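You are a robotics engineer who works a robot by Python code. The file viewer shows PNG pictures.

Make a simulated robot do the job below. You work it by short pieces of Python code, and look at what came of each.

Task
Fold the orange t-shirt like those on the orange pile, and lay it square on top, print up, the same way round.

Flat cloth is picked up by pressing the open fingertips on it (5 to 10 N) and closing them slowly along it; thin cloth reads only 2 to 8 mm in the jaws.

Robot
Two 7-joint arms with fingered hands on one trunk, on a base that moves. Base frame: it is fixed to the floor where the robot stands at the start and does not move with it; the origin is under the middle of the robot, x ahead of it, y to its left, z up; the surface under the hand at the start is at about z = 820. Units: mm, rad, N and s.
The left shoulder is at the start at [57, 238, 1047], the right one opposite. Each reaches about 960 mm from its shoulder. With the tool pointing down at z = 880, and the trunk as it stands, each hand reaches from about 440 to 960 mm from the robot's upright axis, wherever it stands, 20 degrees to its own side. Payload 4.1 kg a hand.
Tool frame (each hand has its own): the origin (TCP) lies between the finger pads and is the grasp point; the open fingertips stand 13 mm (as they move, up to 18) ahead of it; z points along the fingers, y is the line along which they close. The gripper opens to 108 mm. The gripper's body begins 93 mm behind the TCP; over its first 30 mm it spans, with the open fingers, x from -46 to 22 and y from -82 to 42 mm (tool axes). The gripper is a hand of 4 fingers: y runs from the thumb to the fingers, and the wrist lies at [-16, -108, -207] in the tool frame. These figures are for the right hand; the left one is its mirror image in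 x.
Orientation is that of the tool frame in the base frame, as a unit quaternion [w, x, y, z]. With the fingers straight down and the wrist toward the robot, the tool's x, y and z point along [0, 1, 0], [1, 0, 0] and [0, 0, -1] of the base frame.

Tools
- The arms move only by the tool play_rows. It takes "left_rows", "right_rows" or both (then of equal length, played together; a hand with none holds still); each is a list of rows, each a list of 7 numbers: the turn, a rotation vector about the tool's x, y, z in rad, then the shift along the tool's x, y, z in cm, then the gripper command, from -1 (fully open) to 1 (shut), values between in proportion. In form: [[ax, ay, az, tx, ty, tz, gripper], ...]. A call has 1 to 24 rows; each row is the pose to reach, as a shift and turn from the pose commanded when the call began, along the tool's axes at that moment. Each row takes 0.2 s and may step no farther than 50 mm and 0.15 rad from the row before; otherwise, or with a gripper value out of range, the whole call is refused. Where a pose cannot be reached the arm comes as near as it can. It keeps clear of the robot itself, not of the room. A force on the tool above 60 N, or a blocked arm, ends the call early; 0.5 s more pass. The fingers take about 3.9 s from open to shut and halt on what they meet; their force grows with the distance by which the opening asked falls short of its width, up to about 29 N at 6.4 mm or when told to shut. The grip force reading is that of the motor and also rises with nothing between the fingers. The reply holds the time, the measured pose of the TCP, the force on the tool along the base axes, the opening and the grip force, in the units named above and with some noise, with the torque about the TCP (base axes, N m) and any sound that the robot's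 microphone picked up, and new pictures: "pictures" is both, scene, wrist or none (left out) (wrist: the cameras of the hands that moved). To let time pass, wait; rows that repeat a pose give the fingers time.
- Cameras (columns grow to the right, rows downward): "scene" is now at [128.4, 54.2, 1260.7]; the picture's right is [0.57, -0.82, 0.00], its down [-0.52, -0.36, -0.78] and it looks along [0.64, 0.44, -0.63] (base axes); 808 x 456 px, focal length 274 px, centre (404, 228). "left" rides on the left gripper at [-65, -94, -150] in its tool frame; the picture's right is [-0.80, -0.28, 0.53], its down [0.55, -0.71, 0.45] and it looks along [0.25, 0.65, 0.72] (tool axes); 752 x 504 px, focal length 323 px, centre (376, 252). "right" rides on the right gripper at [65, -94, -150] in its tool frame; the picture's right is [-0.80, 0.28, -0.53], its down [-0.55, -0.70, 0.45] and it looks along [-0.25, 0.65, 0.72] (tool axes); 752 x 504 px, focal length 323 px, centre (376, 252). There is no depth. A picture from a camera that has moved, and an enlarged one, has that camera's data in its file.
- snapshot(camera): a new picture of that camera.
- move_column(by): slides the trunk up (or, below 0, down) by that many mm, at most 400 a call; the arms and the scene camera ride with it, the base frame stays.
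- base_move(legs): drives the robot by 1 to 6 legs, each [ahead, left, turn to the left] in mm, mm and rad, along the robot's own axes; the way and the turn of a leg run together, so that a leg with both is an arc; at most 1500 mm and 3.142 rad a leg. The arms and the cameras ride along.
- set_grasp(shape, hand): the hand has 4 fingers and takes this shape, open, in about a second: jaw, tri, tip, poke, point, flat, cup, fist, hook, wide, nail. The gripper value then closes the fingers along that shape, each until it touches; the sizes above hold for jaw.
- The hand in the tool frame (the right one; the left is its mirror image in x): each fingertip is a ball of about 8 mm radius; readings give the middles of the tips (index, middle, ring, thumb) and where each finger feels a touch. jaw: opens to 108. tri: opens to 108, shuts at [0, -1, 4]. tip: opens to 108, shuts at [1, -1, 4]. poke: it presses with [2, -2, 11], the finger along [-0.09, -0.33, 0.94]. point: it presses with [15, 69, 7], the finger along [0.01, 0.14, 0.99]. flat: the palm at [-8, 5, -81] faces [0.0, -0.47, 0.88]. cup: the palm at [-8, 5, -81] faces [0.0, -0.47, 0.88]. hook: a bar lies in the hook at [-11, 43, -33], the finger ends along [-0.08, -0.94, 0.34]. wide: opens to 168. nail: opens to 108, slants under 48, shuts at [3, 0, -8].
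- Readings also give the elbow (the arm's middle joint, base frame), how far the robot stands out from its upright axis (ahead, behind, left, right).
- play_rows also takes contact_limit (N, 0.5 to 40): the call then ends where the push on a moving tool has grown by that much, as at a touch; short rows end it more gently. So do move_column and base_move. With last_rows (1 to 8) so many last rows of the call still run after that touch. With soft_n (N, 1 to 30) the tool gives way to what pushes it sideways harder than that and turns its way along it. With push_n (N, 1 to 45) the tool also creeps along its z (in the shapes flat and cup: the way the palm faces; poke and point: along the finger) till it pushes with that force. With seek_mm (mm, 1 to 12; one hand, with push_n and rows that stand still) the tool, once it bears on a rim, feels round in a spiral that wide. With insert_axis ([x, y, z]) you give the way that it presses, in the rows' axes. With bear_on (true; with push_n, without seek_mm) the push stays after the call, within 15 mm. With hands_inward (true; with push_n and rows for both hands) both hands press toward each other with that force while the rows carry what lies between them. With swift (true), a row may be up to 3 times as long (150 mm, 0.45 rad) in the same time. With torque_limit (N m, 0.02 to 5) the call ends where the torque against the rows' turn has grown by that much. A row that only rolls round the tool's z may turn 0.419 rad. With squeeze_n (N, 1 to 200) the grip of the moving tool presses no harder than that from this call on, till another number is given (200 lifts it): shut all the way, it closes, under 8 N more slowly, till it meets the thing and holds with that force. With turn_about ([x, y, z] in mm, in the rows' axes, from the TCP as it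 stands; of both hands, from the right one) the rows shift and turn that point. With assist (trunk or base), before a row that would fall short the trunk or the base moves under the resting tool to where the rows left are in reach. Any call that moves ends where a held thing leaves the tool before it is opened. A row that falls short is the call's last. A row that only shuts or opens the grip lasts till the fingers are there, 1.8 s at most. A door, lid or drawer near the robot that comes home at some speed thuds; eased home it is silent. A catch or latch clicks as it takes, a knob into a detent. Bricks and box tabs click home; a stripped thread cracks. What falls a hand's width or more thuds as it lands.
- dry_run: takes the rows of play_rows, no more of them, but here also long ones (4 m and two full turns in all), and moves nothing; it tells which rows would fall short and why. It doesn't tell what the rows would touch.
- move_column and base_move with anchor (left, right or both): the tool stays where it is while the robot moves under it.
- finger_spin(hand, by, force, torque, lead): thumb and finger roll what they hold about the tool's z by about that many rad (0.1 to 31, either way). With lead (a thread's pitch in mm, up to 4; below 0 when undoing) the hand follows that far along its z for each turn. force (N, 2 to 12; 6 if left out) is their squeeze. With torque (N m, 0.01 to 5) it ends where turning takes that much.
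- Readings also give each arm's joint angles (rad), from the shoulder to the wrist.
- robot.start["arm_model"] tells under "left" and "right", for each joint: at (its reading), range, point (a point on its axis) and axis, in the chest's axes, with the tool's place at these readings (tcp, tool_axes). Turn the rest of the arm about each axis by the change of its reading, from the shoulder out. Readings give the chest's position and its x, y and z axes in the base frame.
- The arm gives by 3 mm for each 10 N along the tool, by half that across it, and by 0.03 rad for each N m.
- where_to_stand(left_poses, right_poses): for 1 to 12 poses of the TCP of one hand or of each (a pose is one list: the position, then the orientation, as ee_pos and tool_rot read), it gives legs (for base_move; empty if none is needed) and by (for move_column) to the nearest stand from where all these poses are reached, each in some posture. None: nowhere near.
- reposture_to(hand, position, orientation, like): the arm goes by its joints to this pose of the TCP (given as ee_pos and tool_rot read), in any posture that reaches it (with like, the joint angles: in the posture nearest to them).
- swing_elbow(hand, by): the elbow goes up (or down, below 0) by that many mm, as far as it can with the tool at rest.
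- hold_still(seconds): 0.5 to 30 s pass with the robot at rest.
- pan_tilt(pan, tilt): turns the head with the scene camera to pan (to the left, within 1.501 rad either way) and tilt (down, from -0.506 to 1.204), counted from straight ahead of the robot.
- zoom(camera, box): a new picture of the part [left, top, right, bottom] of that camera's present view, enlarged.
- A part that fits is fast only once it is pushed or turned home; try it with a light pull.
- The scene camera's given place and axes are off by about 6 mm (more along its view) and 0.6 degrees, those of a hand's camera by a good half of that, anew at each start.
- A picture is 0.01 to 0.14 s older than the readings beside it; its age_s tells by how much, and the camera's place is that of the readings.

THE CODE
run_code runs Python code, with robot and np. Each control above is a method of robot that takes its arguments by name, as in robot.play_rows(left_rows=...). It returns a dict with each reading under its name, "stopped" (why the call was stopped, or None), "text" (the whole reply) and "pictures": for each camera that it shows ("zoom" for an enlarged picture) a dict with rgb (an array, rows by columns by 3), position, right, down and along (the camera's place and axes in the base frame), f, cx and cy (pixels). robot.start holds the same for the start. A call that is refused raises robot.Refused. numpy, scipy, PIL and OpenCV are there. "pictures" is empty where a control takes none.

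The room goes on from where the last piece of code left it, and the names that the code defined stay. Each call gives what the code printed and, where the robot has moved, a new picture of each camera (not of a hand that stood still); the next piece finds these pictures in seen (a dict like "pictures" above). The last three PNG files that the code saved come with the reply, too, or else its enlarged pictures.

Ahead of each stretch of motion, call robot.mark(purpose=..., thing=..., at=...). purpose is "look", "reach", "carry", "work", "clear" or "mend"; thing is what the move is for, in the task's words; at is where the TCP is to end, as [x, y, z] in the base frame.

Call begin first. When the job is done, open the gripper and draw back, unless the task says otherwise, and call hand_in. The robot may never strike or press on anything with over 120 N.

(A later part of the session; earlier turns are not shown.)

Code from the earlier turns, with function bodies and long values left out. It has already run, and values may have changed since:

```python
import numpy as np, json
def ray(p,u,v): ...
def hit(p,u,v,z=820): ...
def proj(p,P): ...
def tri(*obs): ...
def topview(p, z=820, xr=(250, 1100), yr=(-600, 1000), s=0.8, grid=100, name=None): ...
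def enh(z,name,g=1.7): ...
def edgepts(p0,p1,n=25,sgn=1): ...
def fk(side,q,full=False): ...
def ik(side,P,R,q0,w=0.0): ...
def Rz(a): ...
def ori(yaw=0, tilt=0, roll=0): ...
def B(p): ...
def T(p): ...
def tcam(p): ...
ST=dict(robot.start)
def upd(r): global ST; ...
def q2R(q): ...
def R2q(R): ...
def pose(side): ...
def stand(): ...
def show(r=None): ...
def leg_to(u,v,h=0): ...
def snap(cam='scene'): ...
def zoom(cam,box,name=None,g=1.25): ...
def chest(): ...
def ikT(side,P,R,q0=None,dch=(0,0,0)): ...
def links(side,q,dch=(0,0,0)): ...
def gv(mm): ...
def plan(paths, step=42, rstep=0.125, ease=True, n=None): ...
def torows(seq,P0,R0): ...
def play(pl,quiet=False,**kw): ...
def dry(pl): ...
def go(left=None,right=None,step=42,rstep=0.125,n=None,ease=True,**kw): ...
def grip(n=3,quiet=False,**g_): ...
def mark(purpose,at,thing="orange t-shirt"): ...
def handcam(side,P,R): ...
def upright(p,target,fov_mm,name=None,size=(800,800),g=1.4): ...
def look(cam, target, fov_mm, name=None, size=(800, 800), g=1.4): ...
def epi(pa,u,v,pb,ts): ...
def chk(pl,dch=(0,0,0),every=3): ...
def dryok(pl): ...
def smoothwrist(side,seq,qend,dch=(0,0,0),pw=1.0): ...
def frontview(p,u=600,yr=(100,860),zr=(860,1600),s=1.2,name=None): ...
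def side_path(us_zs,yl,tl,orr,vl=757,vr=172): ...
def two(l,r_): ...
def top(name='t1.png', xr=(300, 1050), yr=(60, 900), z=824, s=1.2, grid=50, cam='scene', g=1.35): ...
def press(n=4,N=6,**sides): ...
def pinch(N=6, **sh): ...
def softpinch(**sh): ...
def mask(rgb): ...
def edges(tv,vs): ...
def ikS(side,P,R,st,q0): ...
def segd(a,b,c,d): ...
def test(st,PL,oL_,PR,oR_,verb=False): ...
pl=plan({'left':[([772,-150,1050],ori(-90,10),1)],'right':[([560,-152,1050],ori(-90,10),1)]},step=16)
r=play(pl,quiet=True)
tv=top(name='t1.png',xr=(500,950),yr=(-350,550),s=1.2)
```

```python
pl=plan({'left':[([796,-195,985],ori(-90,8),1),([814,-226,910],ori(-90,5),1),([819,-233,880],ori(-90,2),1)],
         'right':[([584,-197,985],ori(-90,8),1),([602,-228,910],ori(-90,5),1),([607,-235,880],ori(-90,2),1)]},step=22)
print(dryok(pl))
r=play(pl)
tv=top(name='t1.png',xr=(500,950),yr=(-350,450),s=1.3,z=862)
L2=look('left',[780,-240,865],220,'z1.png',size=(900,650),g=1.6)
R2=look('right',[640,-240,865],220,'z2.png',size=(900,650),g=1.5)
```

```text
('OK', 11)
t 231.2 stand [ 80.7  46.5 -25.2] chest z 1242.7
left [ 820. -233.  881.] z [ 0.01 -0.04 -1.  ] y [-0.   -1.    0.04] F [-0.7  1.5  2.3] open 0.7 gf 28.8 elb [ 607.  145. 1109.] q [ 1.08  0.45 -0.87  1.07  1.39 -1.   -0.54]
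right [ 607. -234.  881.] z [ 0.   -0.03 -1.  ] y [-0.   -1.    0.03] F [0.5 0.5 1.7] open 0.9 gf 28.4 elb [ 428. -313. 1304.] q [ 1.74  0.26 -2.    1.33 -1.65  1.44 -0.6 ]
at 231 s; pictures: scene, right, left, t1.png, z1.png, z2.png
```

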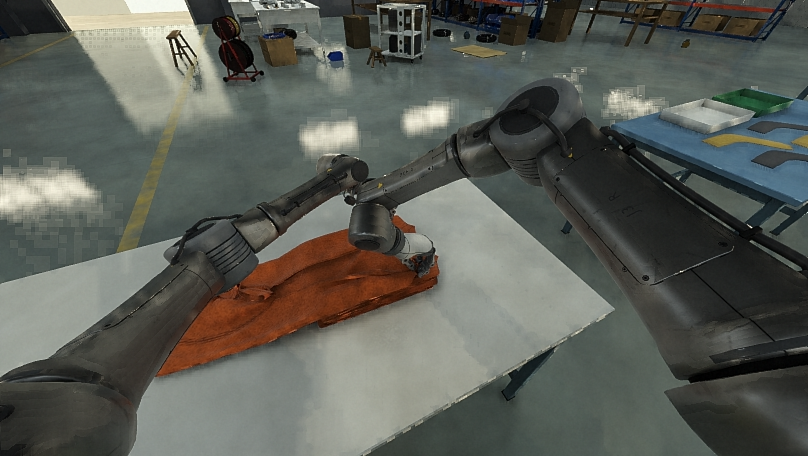

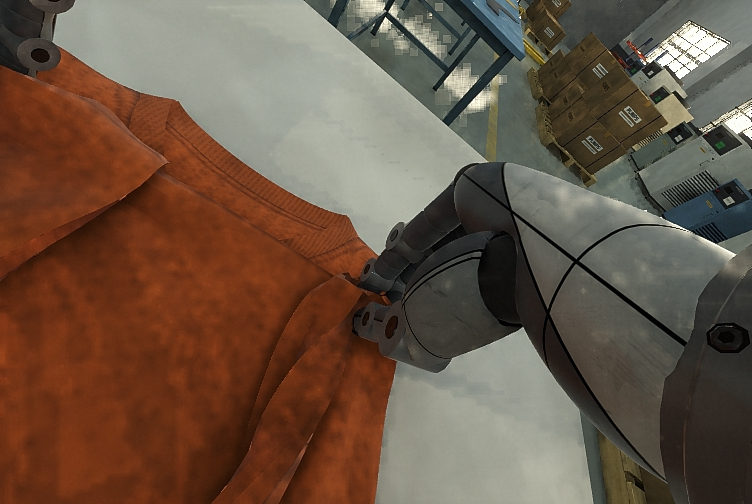

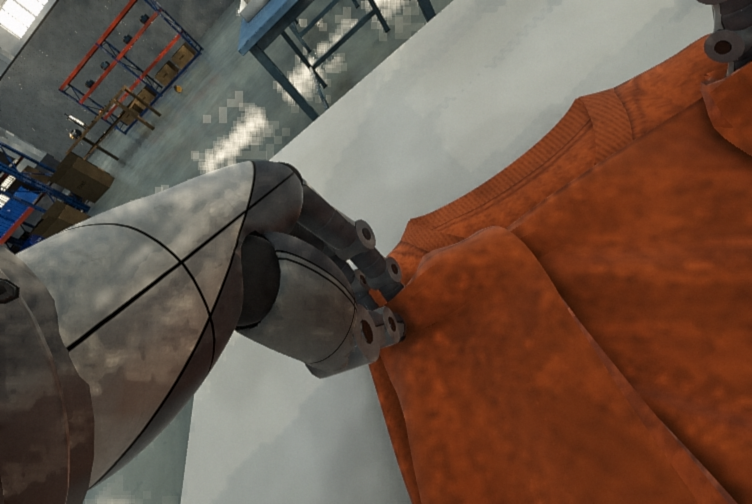

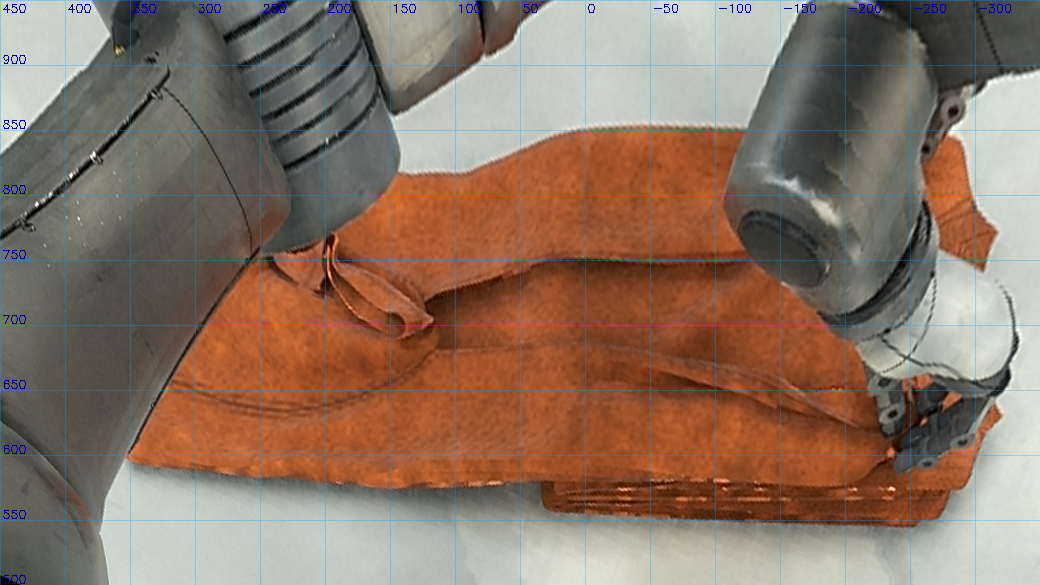

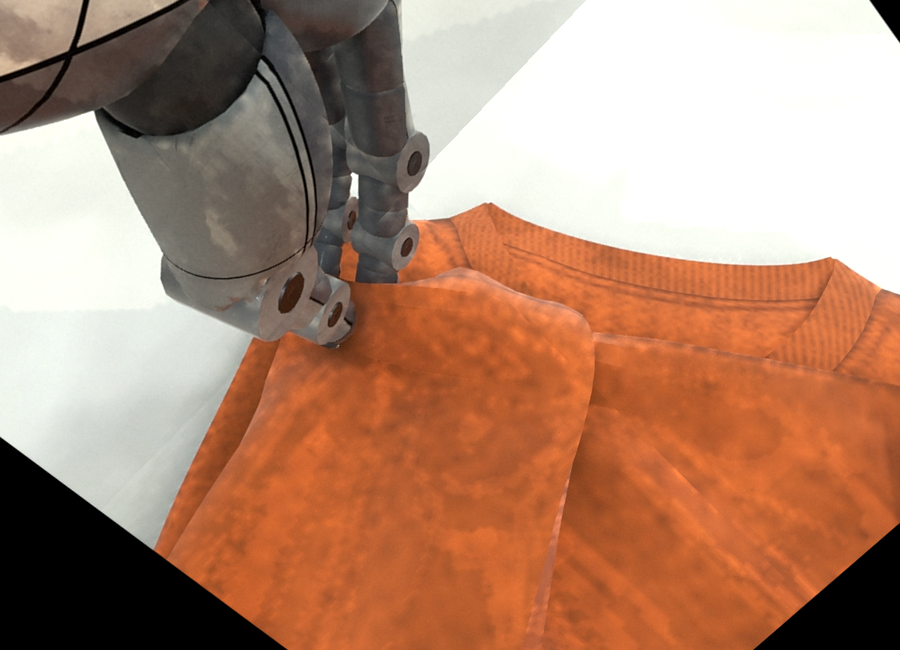

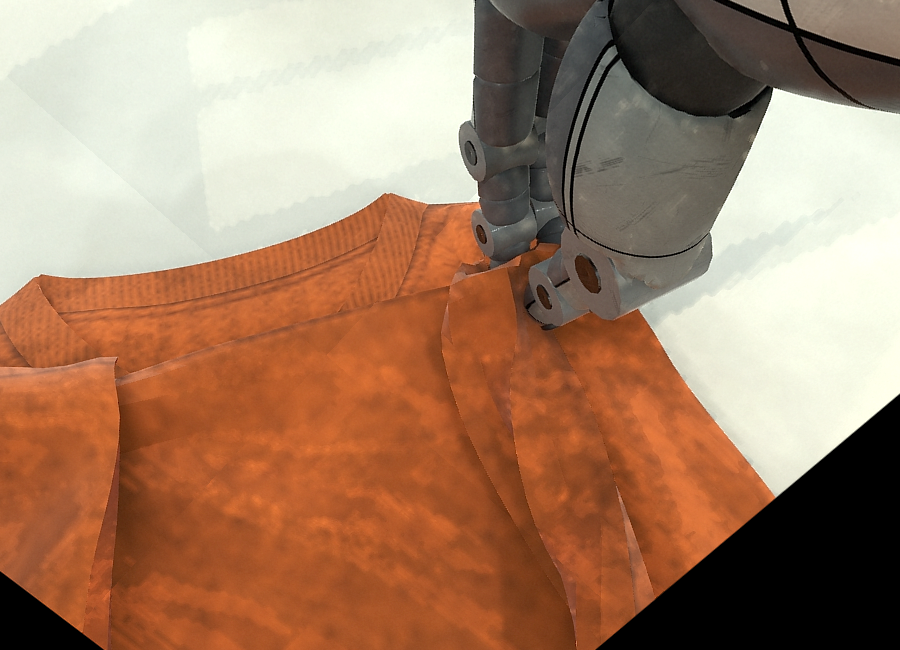

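```python
mark('clear',[607,-200,960])
n=8;pl={}
for s in('left','right'):
    P,R=pose(s);P=P.copy()
    pl[s]=[(np.array([P[0],P[1]-18*min(1,max(0,i-1)/n),P[2]-min(5,2.5*(i+1))]),R,1-(1-gv(40))*min(1,max(0,i-1)/n)) for i in range(n+3)]
r=play(pl)
pl=plan({'left':[([819,-255,905],ori(-90,2),gv(42)),([835,-60,985],ori(-90,2),gv(42))],'right':[([607,-257,905],ori(-90,2),gv(42)),([560,-150,985],ori(-70,0),gv(42))]},step=36)
print(dryok(pl))
r=play(pl)
```

```text
t 234.3 stand [ 80.7  46.4 -25.2] chest z 1242.7
left [ 819. -252.  876.] z [ 0.01 -0.04 -1.  ] y [-0.   -1.    0.04] F [-1.5  0.4  0.6] open 43.2 gf 0.1 elb [ 602.  122. 1111.] q [ 1.11  0.39 -0.87  0.98  1.39 -0.99 -0.57]
right [ 608. -254.  878.] z [ 0.   -0.03 -1.  ] y [-0.   -1.    0.03] F [1.4 0.1 7.3] open 43.5 gf 0.2 elb [ 424. -327. 1304.] q [ 1.73  0.3  -2.02  1.34 -1.66  1.42 -0.61]
('OK', 9)
t 236.7 stand [ 80.7  46.4 -25.2] chest z 1243.0
left [835. -59. 985.] z [-0.   -0.03 -1.  ] y [-0.   -1.    0.03] F [0.1 0.7 1.6] open 40.0 gf 0.1 elb [ 618.  311. 1148.] q [ 0.97  0.88 -0.72  1.51  1.55 -1.18 -0.48]
right [ 560. -149.  982.] z [ 0. -0. -1.] y [ 0.34 -0.94  0.  ] F [ 0.8 -1.3  0. ] open 41.1 gf 0.0 elb [ 412. -293. 1400.] q [ 1.98  0.32 -1.89  1.7  -1.64  1.43 -0.63]
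at 237 s; pictures: scene, right, left
```

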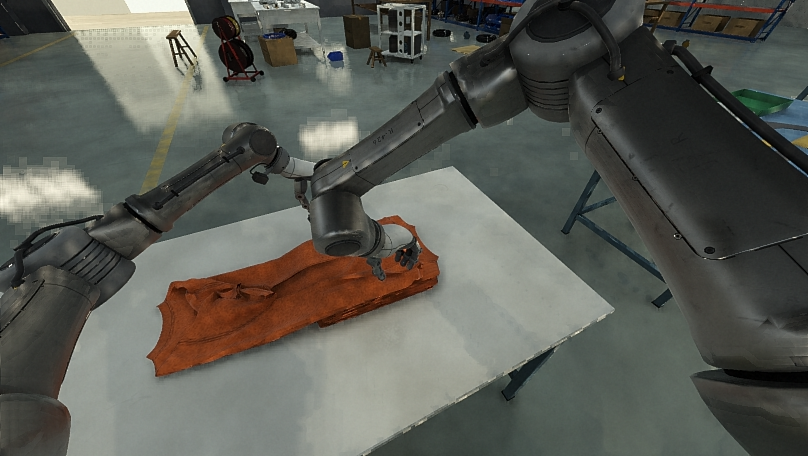

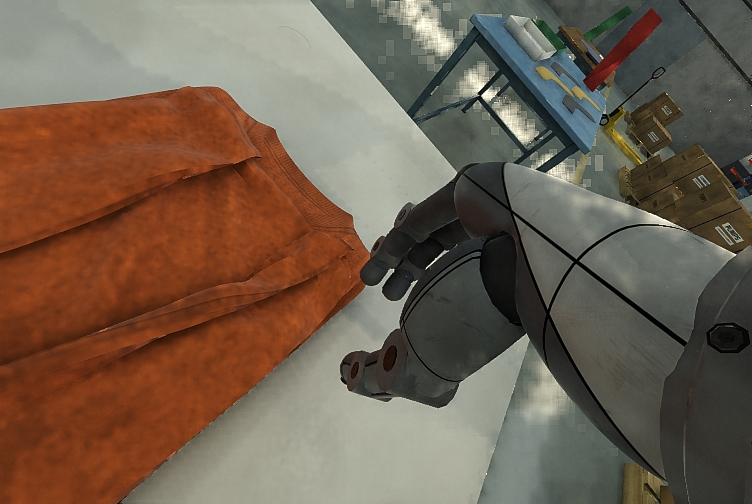

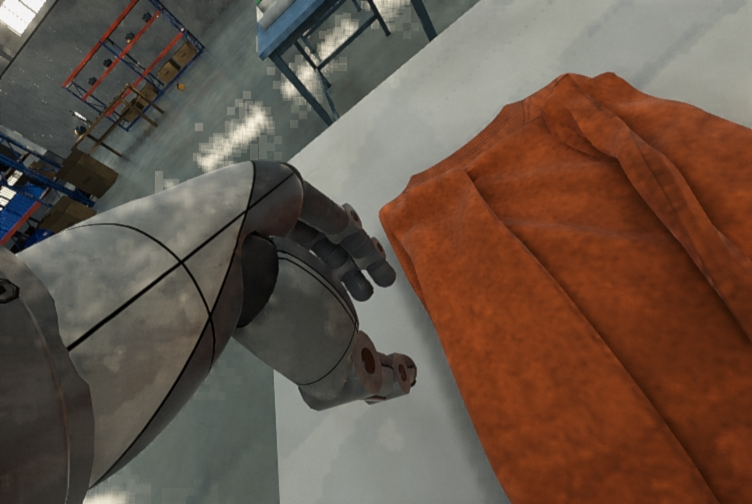

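```python
R2=look('right',[710,-240,862],260,'z2.png',size=(1000,700),g=1.5)
topview(zoom('right',[120,60,400,330]),z=864,xr=(540,890),yr=(-350,-100),s=2.5,grid=50,name='t2.png')
tv=top(name='t1.png',xr=(560,950),yr=(100,480),s=2.2,z=826)
```

```text
at 237 s; pictures: z2.png, t2.png, t1.png
```

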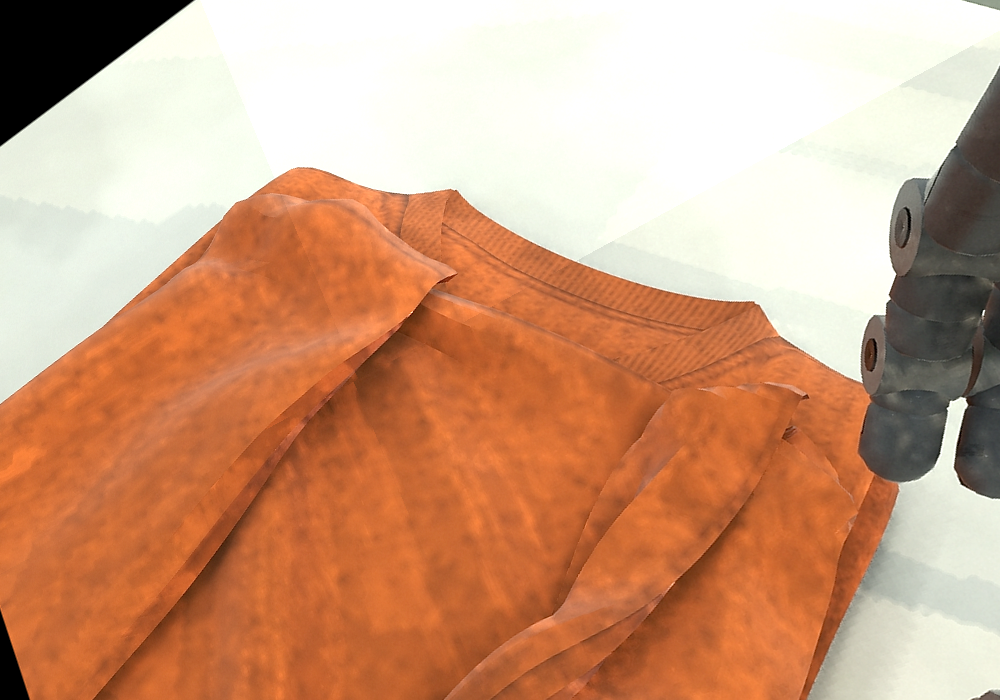

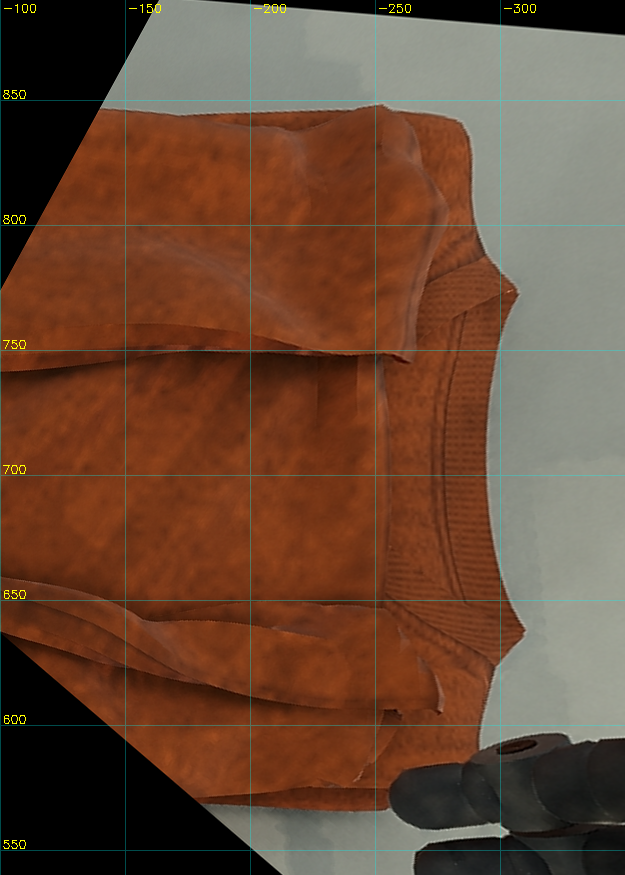

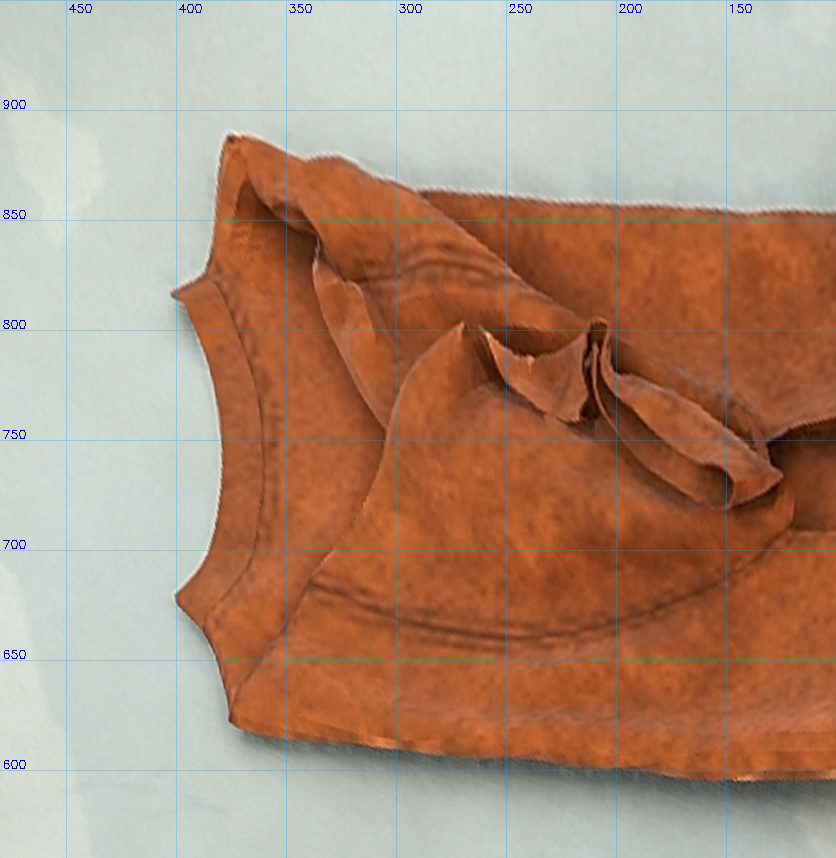

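```python
qL0=np.array(ST['left_joint angles']);qR0=np.array([1.6,0.0,-1.6,1.1,-1.9,1.7,-0.6])
for ub,h in((80,-25),(105,-25),(105,-18)):
  for vb in(340,375,410):
    print('pinch',ub,h,vb,test((ub,vb,h,1243),[846,366,835],ori(-90),[642,366,835],ori(-75))[:3],[test((ub,vb,h,1243),[828,v_,z_],ori(-90,-5),[620,v_,z_],ori(-78,-5))[:3] for v_,z_ in((100,1110),(35,1170))])
  for vb in(40,0,-40):
    print('end',ub,h,vb,test((ub,vb,h,1243),[817,-285,895],ori(-90,-22),[605,-285,895],ori(-80,-22))[:3],[test((ub,vb,h,1243),[828,v_,z_],ori(-90,-5),[620,v_,z_],ori(-78,-5))[:3] for v_,z_ in((100,1110),(35,1170))])
```

```text
pinch 80 -25 340 (0, 19, 172) [(0, 0, 208), (0, 0, 195)]
pinch 80 -25 375 (0, 0, 163) [(0, 0, 206), (2, 0, 161)]
pinch 80 -25 410 (0, 0, 171) [(0, 0, 198), (22, 0, 167)]
end 80 -25 40 (27, 0, 164) [(0, 0, 179), (0, 0, 196)]
end 80 -25 0 (3, 0, 157) [(0, 0, 167), (0, 0, 187)]
end 80 -25 -40 (0, 0, 187) [(0, 22, 174), (0, 0, 177)]
pinch 105 -25 340 (0, 7, 177) [(0, 0, 208), (0, 0, 208)]
pinch 105 -25 375 (0, 0, 178) [(0, 0, 208), (0, 0, 205)]
pinch 105 -25 410 (0, 0, 185) [(0, 0, 208), (3, 0, 171)]
end 105 -25 40 (9, 0, 169) [(0, 0, 191), (0, 0, 207)]
end 105 -25 0 (0, 0, 194) [(0, 0, 178), (0, 0, 199)]
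end 105 -25 -40 (0, 0, 205) [(0, 9, 173), (0, 0, 189)]
pinch 105 -18 340 (0, 0, 159) [(0, 0, 208), (0, 0, 188)]
pinch 105 -18 375 (0, 0, 167) [(0, 0, 205), (11, 0, 164)]
pinch 105 -18 410 (0, 0, 173) [(0, 0, 192), (32, 0, 171)]
end 105 -18 40 (38, 0, 168) [(0, 0, 186), (0, 0, 200)]
end 105 -18 0 (13, 0, 162) [(0, 0, 175), (0, 0, 193)]
end 105 -18 -40 (0, 0, 181) [(0, 0, 162), (0, 0, 184)]
at 237 s; pictures: none, as the robot has not moved
```

```python
mark('reach',[642,366,836])
r=upd(robot.base_move(legs=[leg_to(95,365,-25)]));show(r)
tv=top(name='t1.png',xr=(560,950),yr=(100,480),s=2.2,z=826)
oF=ori(-90);oN=ori(-75)
pl=plan({'left':[([848,355,905],oF,gv(36)),([846,367,868],oF,gv(36))],'right':[([630,340,900],oN,gv(28)),([641,364,850],oN,gv(28))]},step=30)
print(dryok(pl))
r=play(pl)
L2=look('left',[846,366,835],170,'z1.png',size=(800,600),g=1.6)
R2=look('right',[642,366,828],150,'z2.png',size=(800,600),g=1.5)
```

```text
t 238.9 stand [ 93.9 362.1 -24.8] chest z 1243.0
left [850. 257. 985.] z [ 0.   -0.03 -1.  ] y [ 0.   -1.    0.03] F [ 0.3 -0.1  2.5] open 40.0 gf 0.0 elb [ 632.  629. 1149.] q [ 0.97  0.87 -0.72  1.51  1.55 -1.18 -0.48]
right [574. 167. 981.] z [ 0.  0. -1.] y [ 0.35 -0.94  0.  ] F [ 0.3  0.3 -0.5] open 41.1 gf 0.0 elb [ 427.   24. 1400.] q [ 1.97  0.32 -1.89  1.7  -1.64  1.43 -0.64]
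("right hand would fall short: row 9, 10 (row 9: the arm would meet the robot's body; short by 24.0 mm and 0.0 rad; the last pose is in reach with the t", 10)
t 242.6 stand [ 93.9 362.  -24.8] chest z 1243.5
left [847. 368. 877.] z [ 0.   -0.01 -1.  ] y [ 0.   -1.    0.01] F [-0.4  0.2  0.5] open 35.2 gf 0.0 elb [ 592.  696. 1107.] q [ 0.73  0.96 -0.68  1.51  1.58 -1.1  -0.7 ]
right [634. 352. 885.] z [ 0.   -0.01 -1.  ] y [ 0.26 -0.97  0.01] F [ 0.8  0.1 -0.2] open 29.6 gf 0.0 elb [ 448.  160. 1174.] q [ 1.47 -0.22 -1.37  1.   -2.23  1.89 -0.83]
at 243 s; pictures: scene, right, left, t1.png, z1.png, z2.png
```

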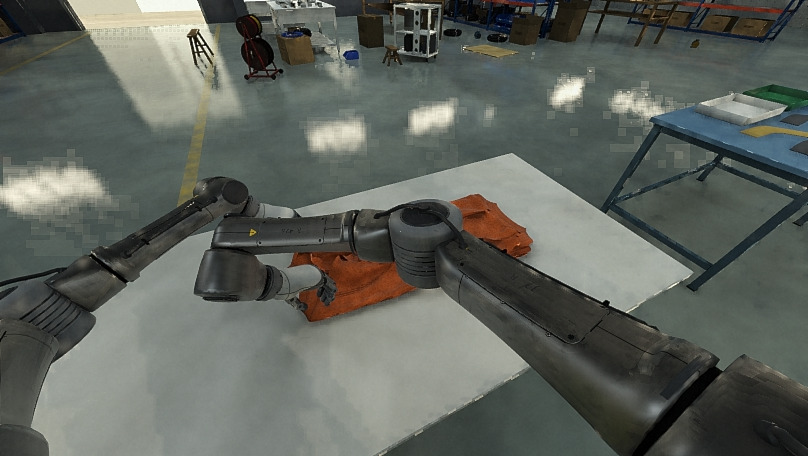

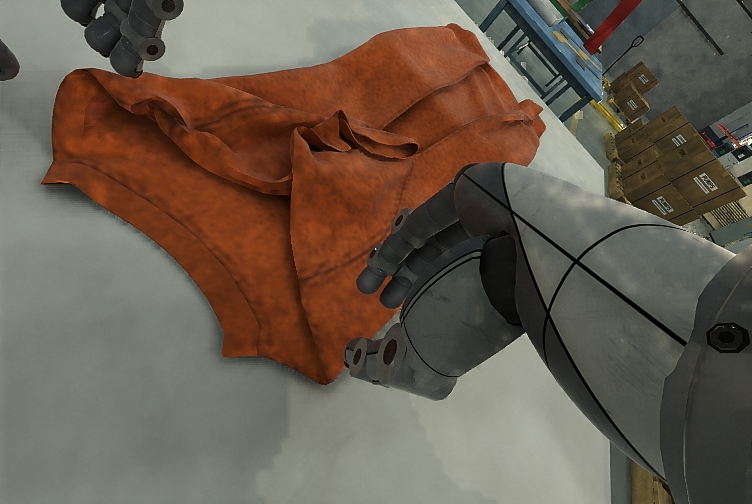

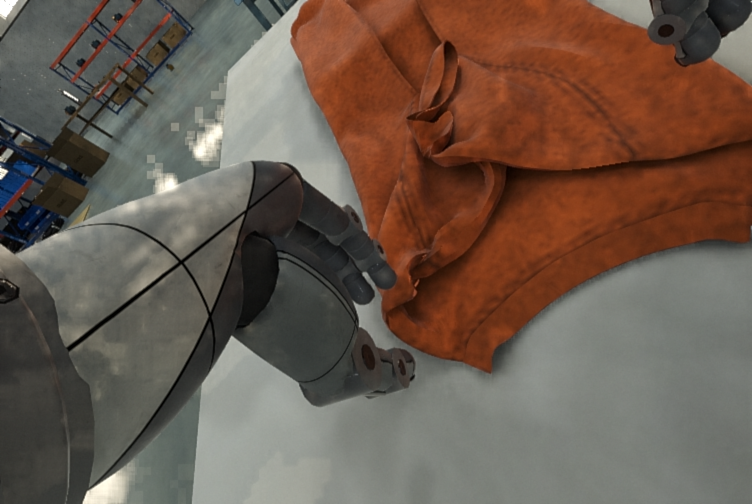

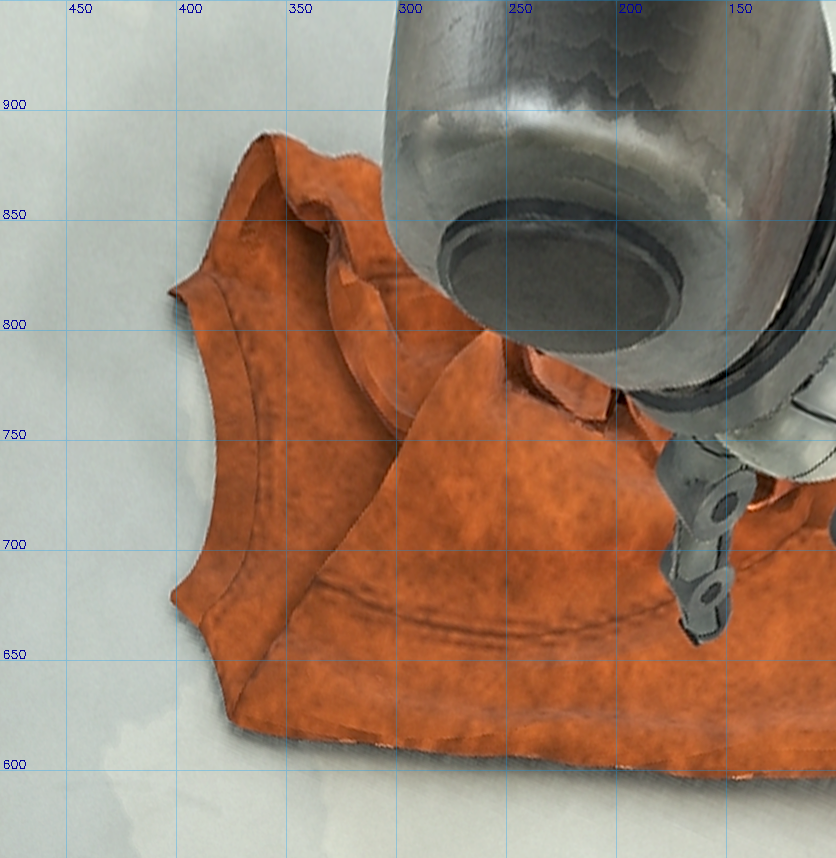

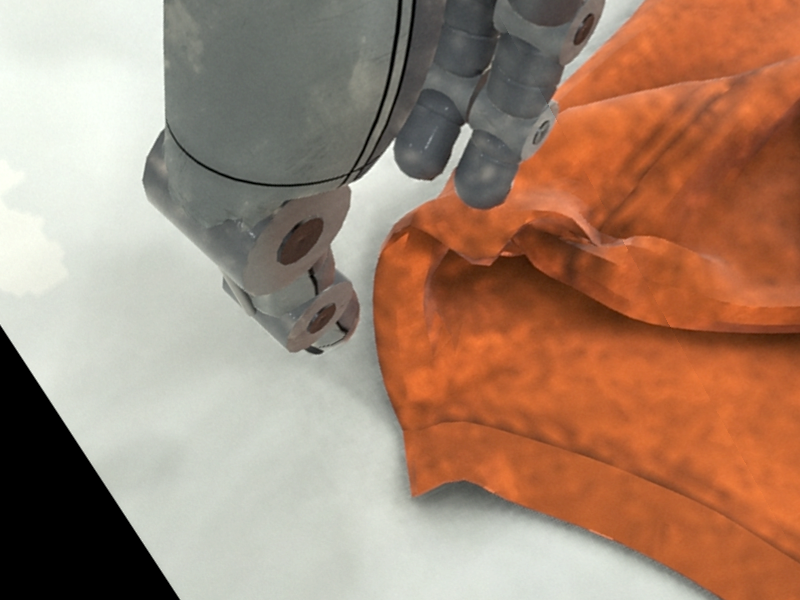

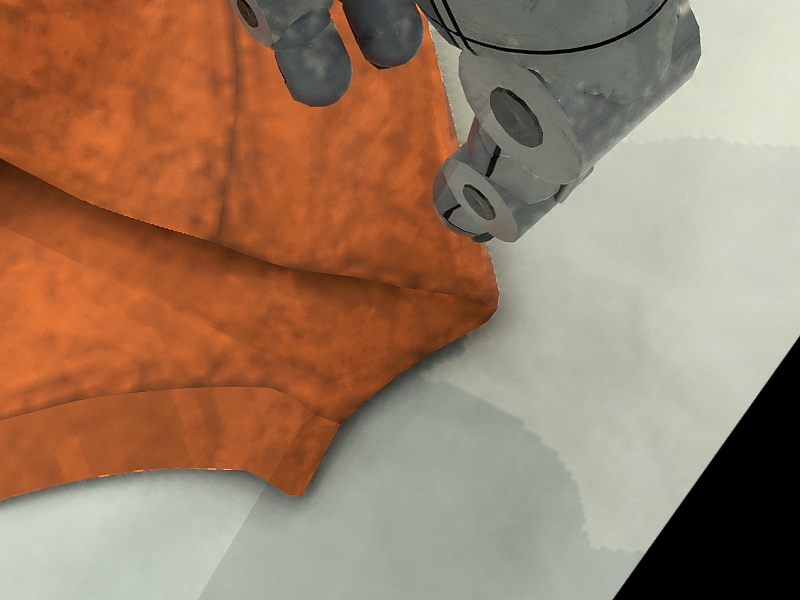

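```python
rr=snap('right');ll=snap('left')
print('far corner',tri((rr,85,70),(L2,412,222),(tv['cam'],*proj(tv['cam'],[889,358,826]))))
print('far tip',tri((rr,42,183),(L2,413,496),(tv['cam'],*proj(tv['cam'],[817,403,826]))))
print('near corner',tri((R2,497,305),(tv['cam'],*proj(tv['cam'],[622,375,826]))),hit(R2,497,305,826),hit(R2,340,424,825))
print('panel fold far',tri((rr,135,108),(L2,490,262)))
for y_,t_,ro in((-75,0,0),(-68,0,0),(-62,0,0),(-55,0,0),(-68,0,8),(-68,0,-8)):
    print(y_,ro,dryok(plan({'right':[([641,364,834],ori(y_,t_,ro),gv(28))]},step=15)),dryok(plan({'left':[([842,362,838],oF,gv(36))],'right':[([641,364,834],ori(y_,t_,ro),gv(28))]},step=15))[0][:60])
```

```text
far corner (array([849.6, 356. , 861.8]), array([1. , 2.4, 1.6]))
far tip (array([814.9, 405.2, 827.4]), array([1.8, 4. , 2.6]))
near corner (array([619.9, 375. , 828.8]), array([0.4, 0.4])) [619.00321433 374.22667755 826.        ] [665.56577534 391.11060343 825.        ]
panel fold far (array([827.7, 347. , 851.1]), array([3.1, 3.1]))
-75 0 ("right hand would fall short: row 3, 4, 5 (row 3: the arm would meet the robot's body; short by 14.0 mm and 0.0 rad; the last pose is in reach with the", 5) right hand would fall short: row 3, 4, 5 (row 3: the arm wou
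-68 0 ("right hand would fall short: row 3, 4, 5 (row 3: the arm would meet the robot's body; short by 5.0 mm and 0.017 rad; another posture of the arm reache", 5) right hand would fall short: row 3, 4, 5 (row 3: the arm wou
-62 0 ('OK', 5) OK
-55 0 ('OK', 5) OK
-68 8 ('OK', 5) OK
-68 -8 ("right hand would fall short: row 2, 3, 4, 5 (row 2: the arm would meet the robot's body; short by 13.0 mm and 0.052 rad; no clear posture reaches the ", 5) right hand would fall short: row 2, 3, 4, 5 (row 2: the arm
at 243 s; pictures: scene
```

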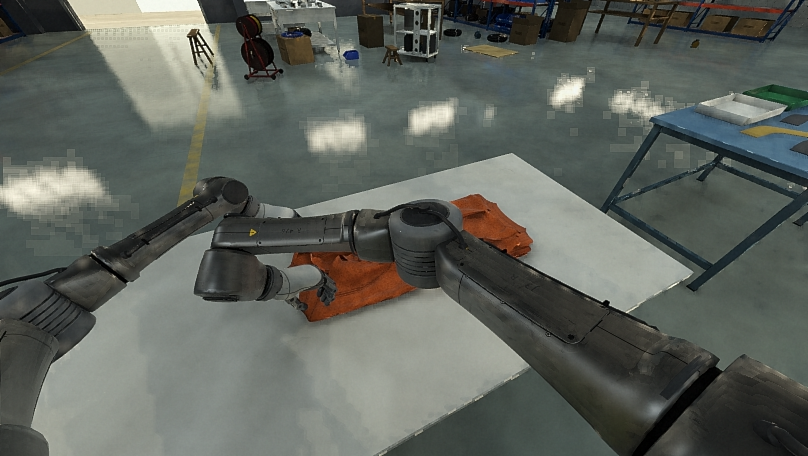

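```python
oN=ori(-60)
pl=plan({'left':[([843,364,862],oF,gv(36)),([845,363,838],oF,gv(36))],'right':[([640,366,858],oN,gv(30)),([640,367,837],oN,gv(30))]},step=14)
d=dryok(pl);print(d)
if d[0]=='OK':
    r=play(pl,quiet=True)
    r=press(left=1,right=1,N=6)
    L2=look('left',[846,362,835],170,'z1.png',size=(800,600),g=1.6)
    R2=look('right',[642,366,828],150,'z2.png',size=(800,600),g=1.5)
    R3=look('right',[846,362,835],170,'z3.png',size=(800,600),g=1.5)
```

```text
('OK', 6)
t 245.5 stand [ 93.9 362.  -24.8] chest z 1243.1
left [845. 363. 837.] z [-0.  0. -1.] y [-0. -1. -0.] F [-1.1  0.5  5.7] open 35.2 gf 0.0 elb [ 590.  682. 1089.] q [ 0.72  0.91 -0.7   1.44  1.55 -1.07 -0.76]
right [640. 367. 836.] z [-0.  0. -1.] y [ 0.5  -0.87 -0.  ] F [ 1.5 -1.   5.1] open 30.8 gf 0.1 elb [ 445.  166. 1164.] q [ 1.46 -0.24 -1.51  0.99 -2.24  1.68 -0.96]
at 246 s; pictures: scene, right, left, z1.png, z2.png, z3.png
```

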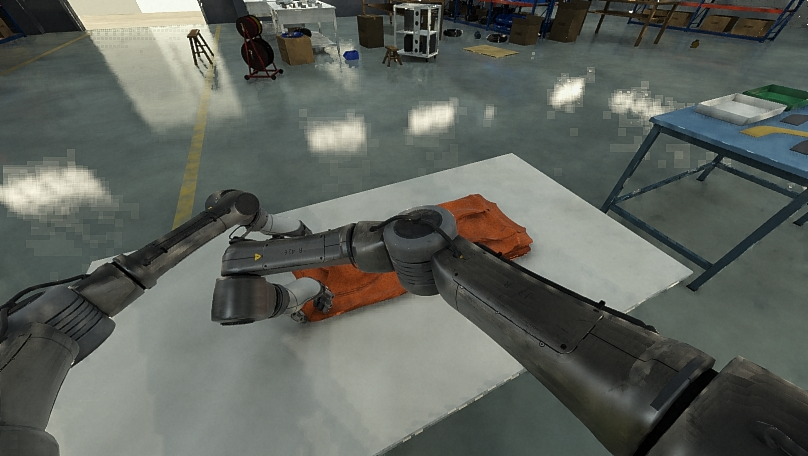

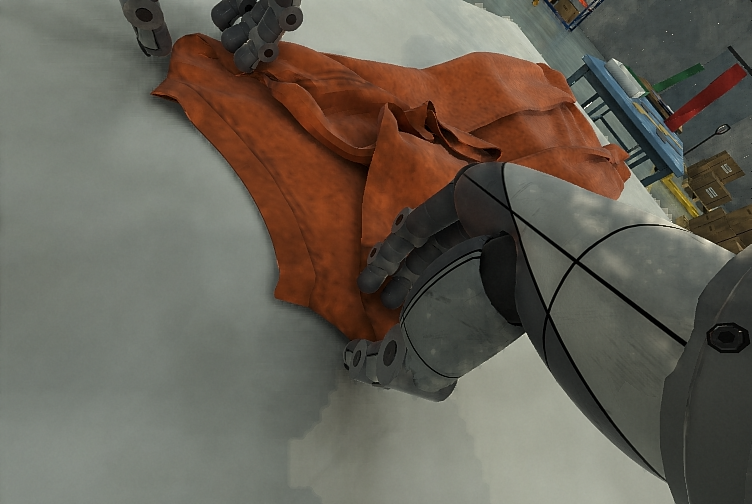

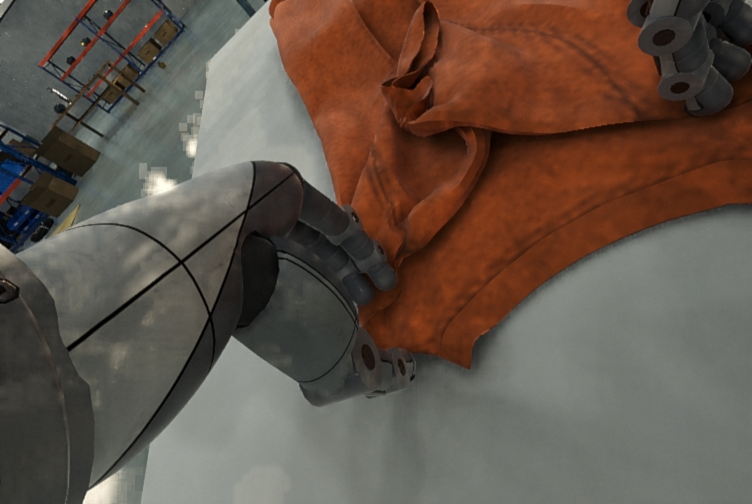

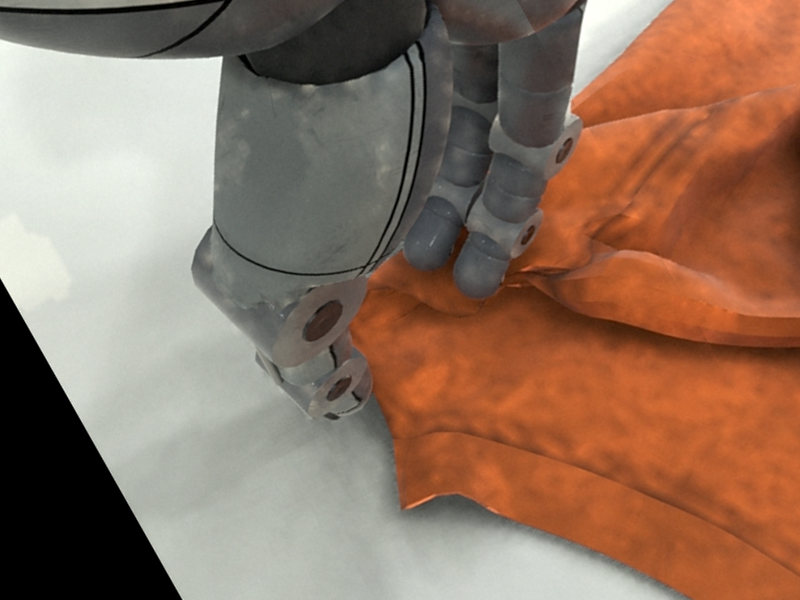

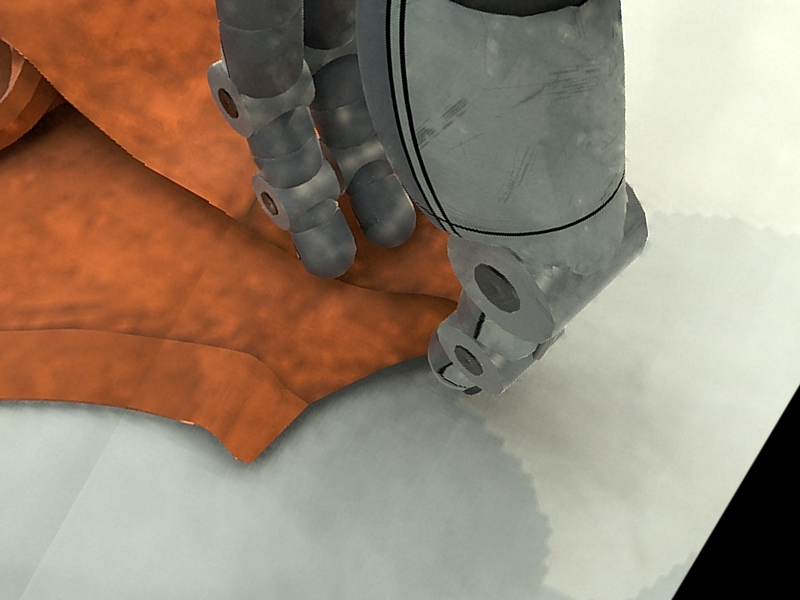

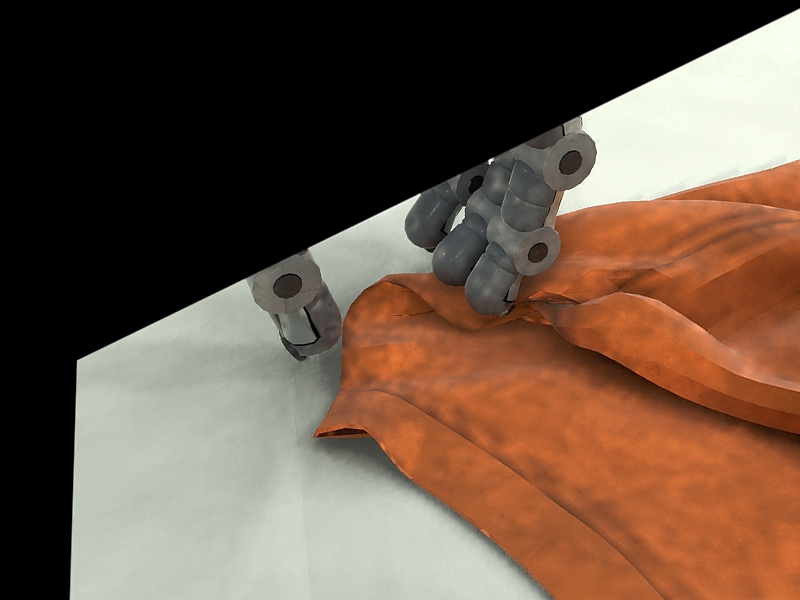

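```python
r=pinch(left=16,right=13,N=6)
if r['stopped']: r=grip(left=1.0,right=1.0,n=1)
L2=look('left',[846,350,835],170,'z1.png',size=(800,600),g=1.6)
R2=look('right',[645,355,830],150,'z2.png',size=(800,600),g=1.5)
R3=look('right',[846,350,835],170,'z3.png',size=(800,600),g=1.5)
```

```text
t 248.1 stand [ 93.9 362.  -24.8] chest z 1243.1
left [845. 347. 836.] z [-0.  0. -1.] y [-0. -1. -0.] F [-0.9  1.7  4.3] open 0.0 gf 29.0 elb [ 594.  670. 1086.] q [ 0.74  0.88 -0.72  1.43  1.53 -1.07 -0.74]
right [646. 356. 834.] z [-0.  0. -1.] y [ 0.5  -0.87 -0.  ] F [-0.9  0.9  7.7] open 5.3 gf 28.9 elb [ 446.  158. 1164.] q [ 1.45 -0.22 -1.51  0.99 -2.24  1.67 -0.98]
at 248 s; pictures: scene, right, left, z1.png, z2.png, z3.png
```

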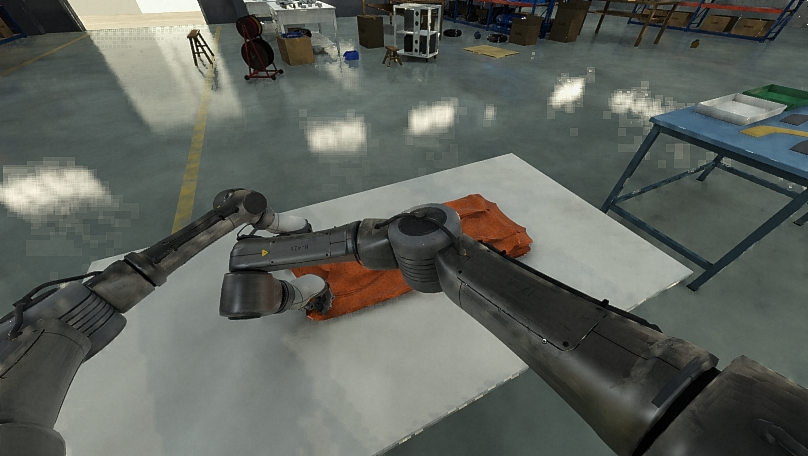

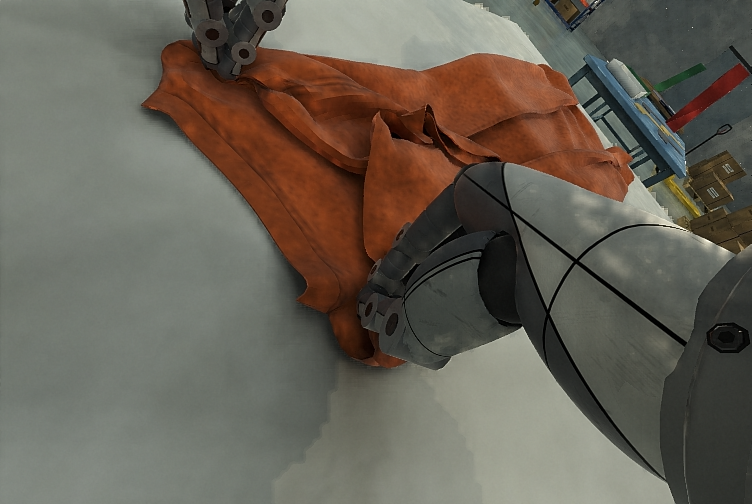

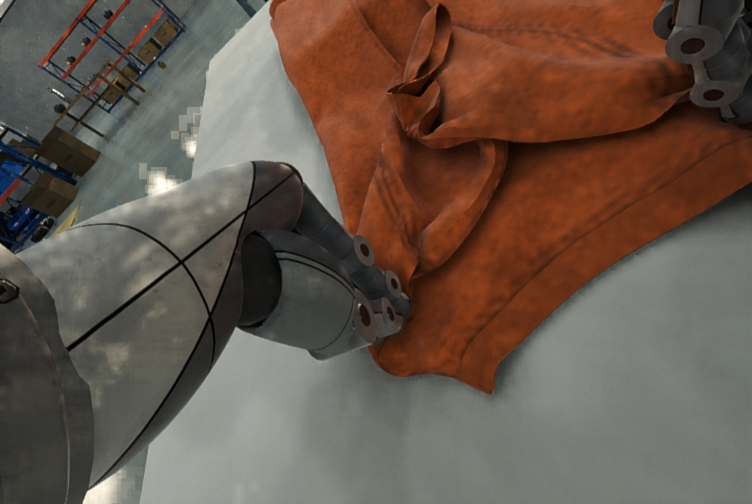

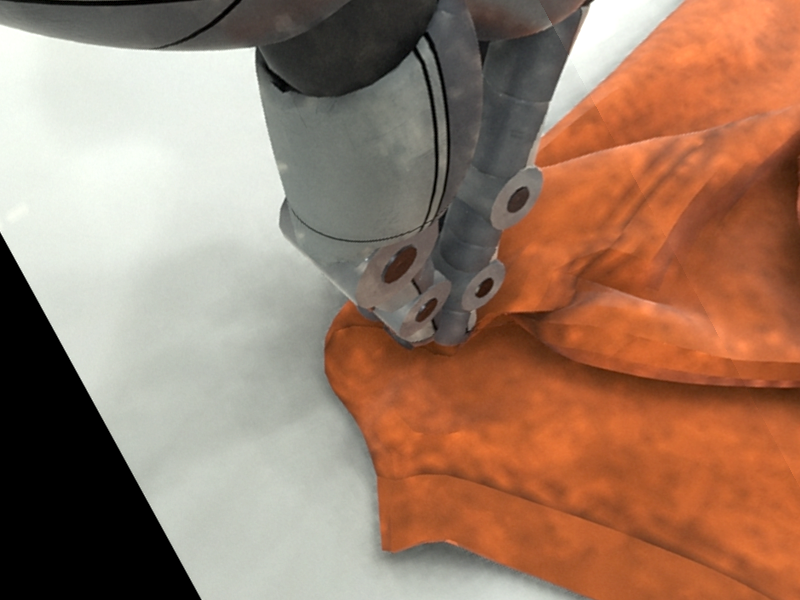

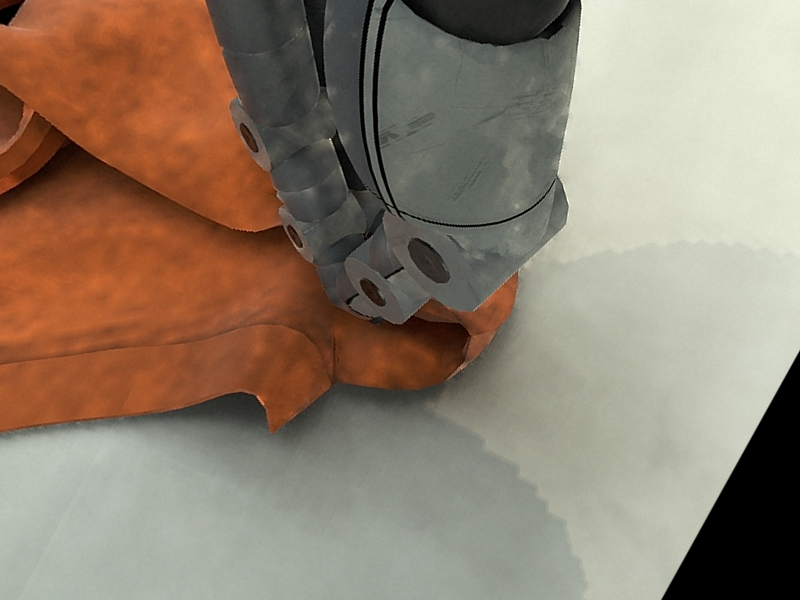

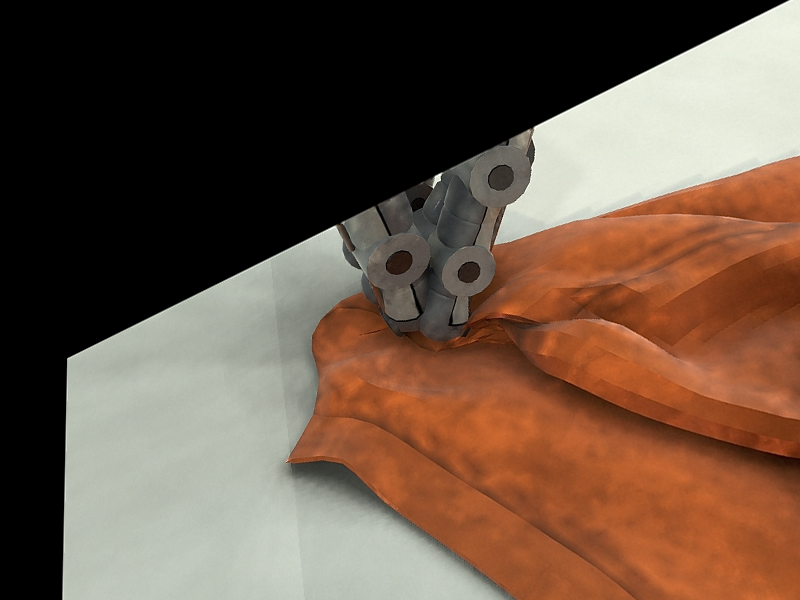

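```python
mark('work',[605,-285,895])
pl=plan({'left':[([844,335,866],oF,1)],'right':[([645,344,864],oN,1)]},step=10)
r=play(pl)
L2=look('left',[846,340,845],190,'z1.png',size=(800,600),g=1.6)
R2=look('right',[645,345,845],170,'z2.png',size=(800,600),g=1.5)
R3=look('right',[846,340,845],190,'z3.png',size=(800,600),g=1.5)
```

```text
STOPPED stopped in row 5 (right hand): the held thing left the tool; the commanded pose is now the measured one
t 249.8 stand [ 93.9 362.  -24.8] chest z 1243.0
left [844. 336. 862.] z [ 0.  0. -1.] y [-0. -1. -0.] F [ 1.3  0.6 -1.6] open 0.0 gf 26.5 elb [ 598.  671. 1095.] q [ 0.76  0.9  -0.71  1.48  1.52 -1.08 -0.67]
right [645. 345. 860.] z [ 0. -0. -1.] y [ 0.5  -0.86  0.  ] F [ 0.9  0.5 -2.5] open 0.0 gf 26.4 elb [ 452.  139. 1182.] q [ 1.49 -0.16 -1.5   1.09 -2.21  1.7  -0.96]
at 250 s; pictures: scene, right, left, z1.png, z2.png, z3.png
```

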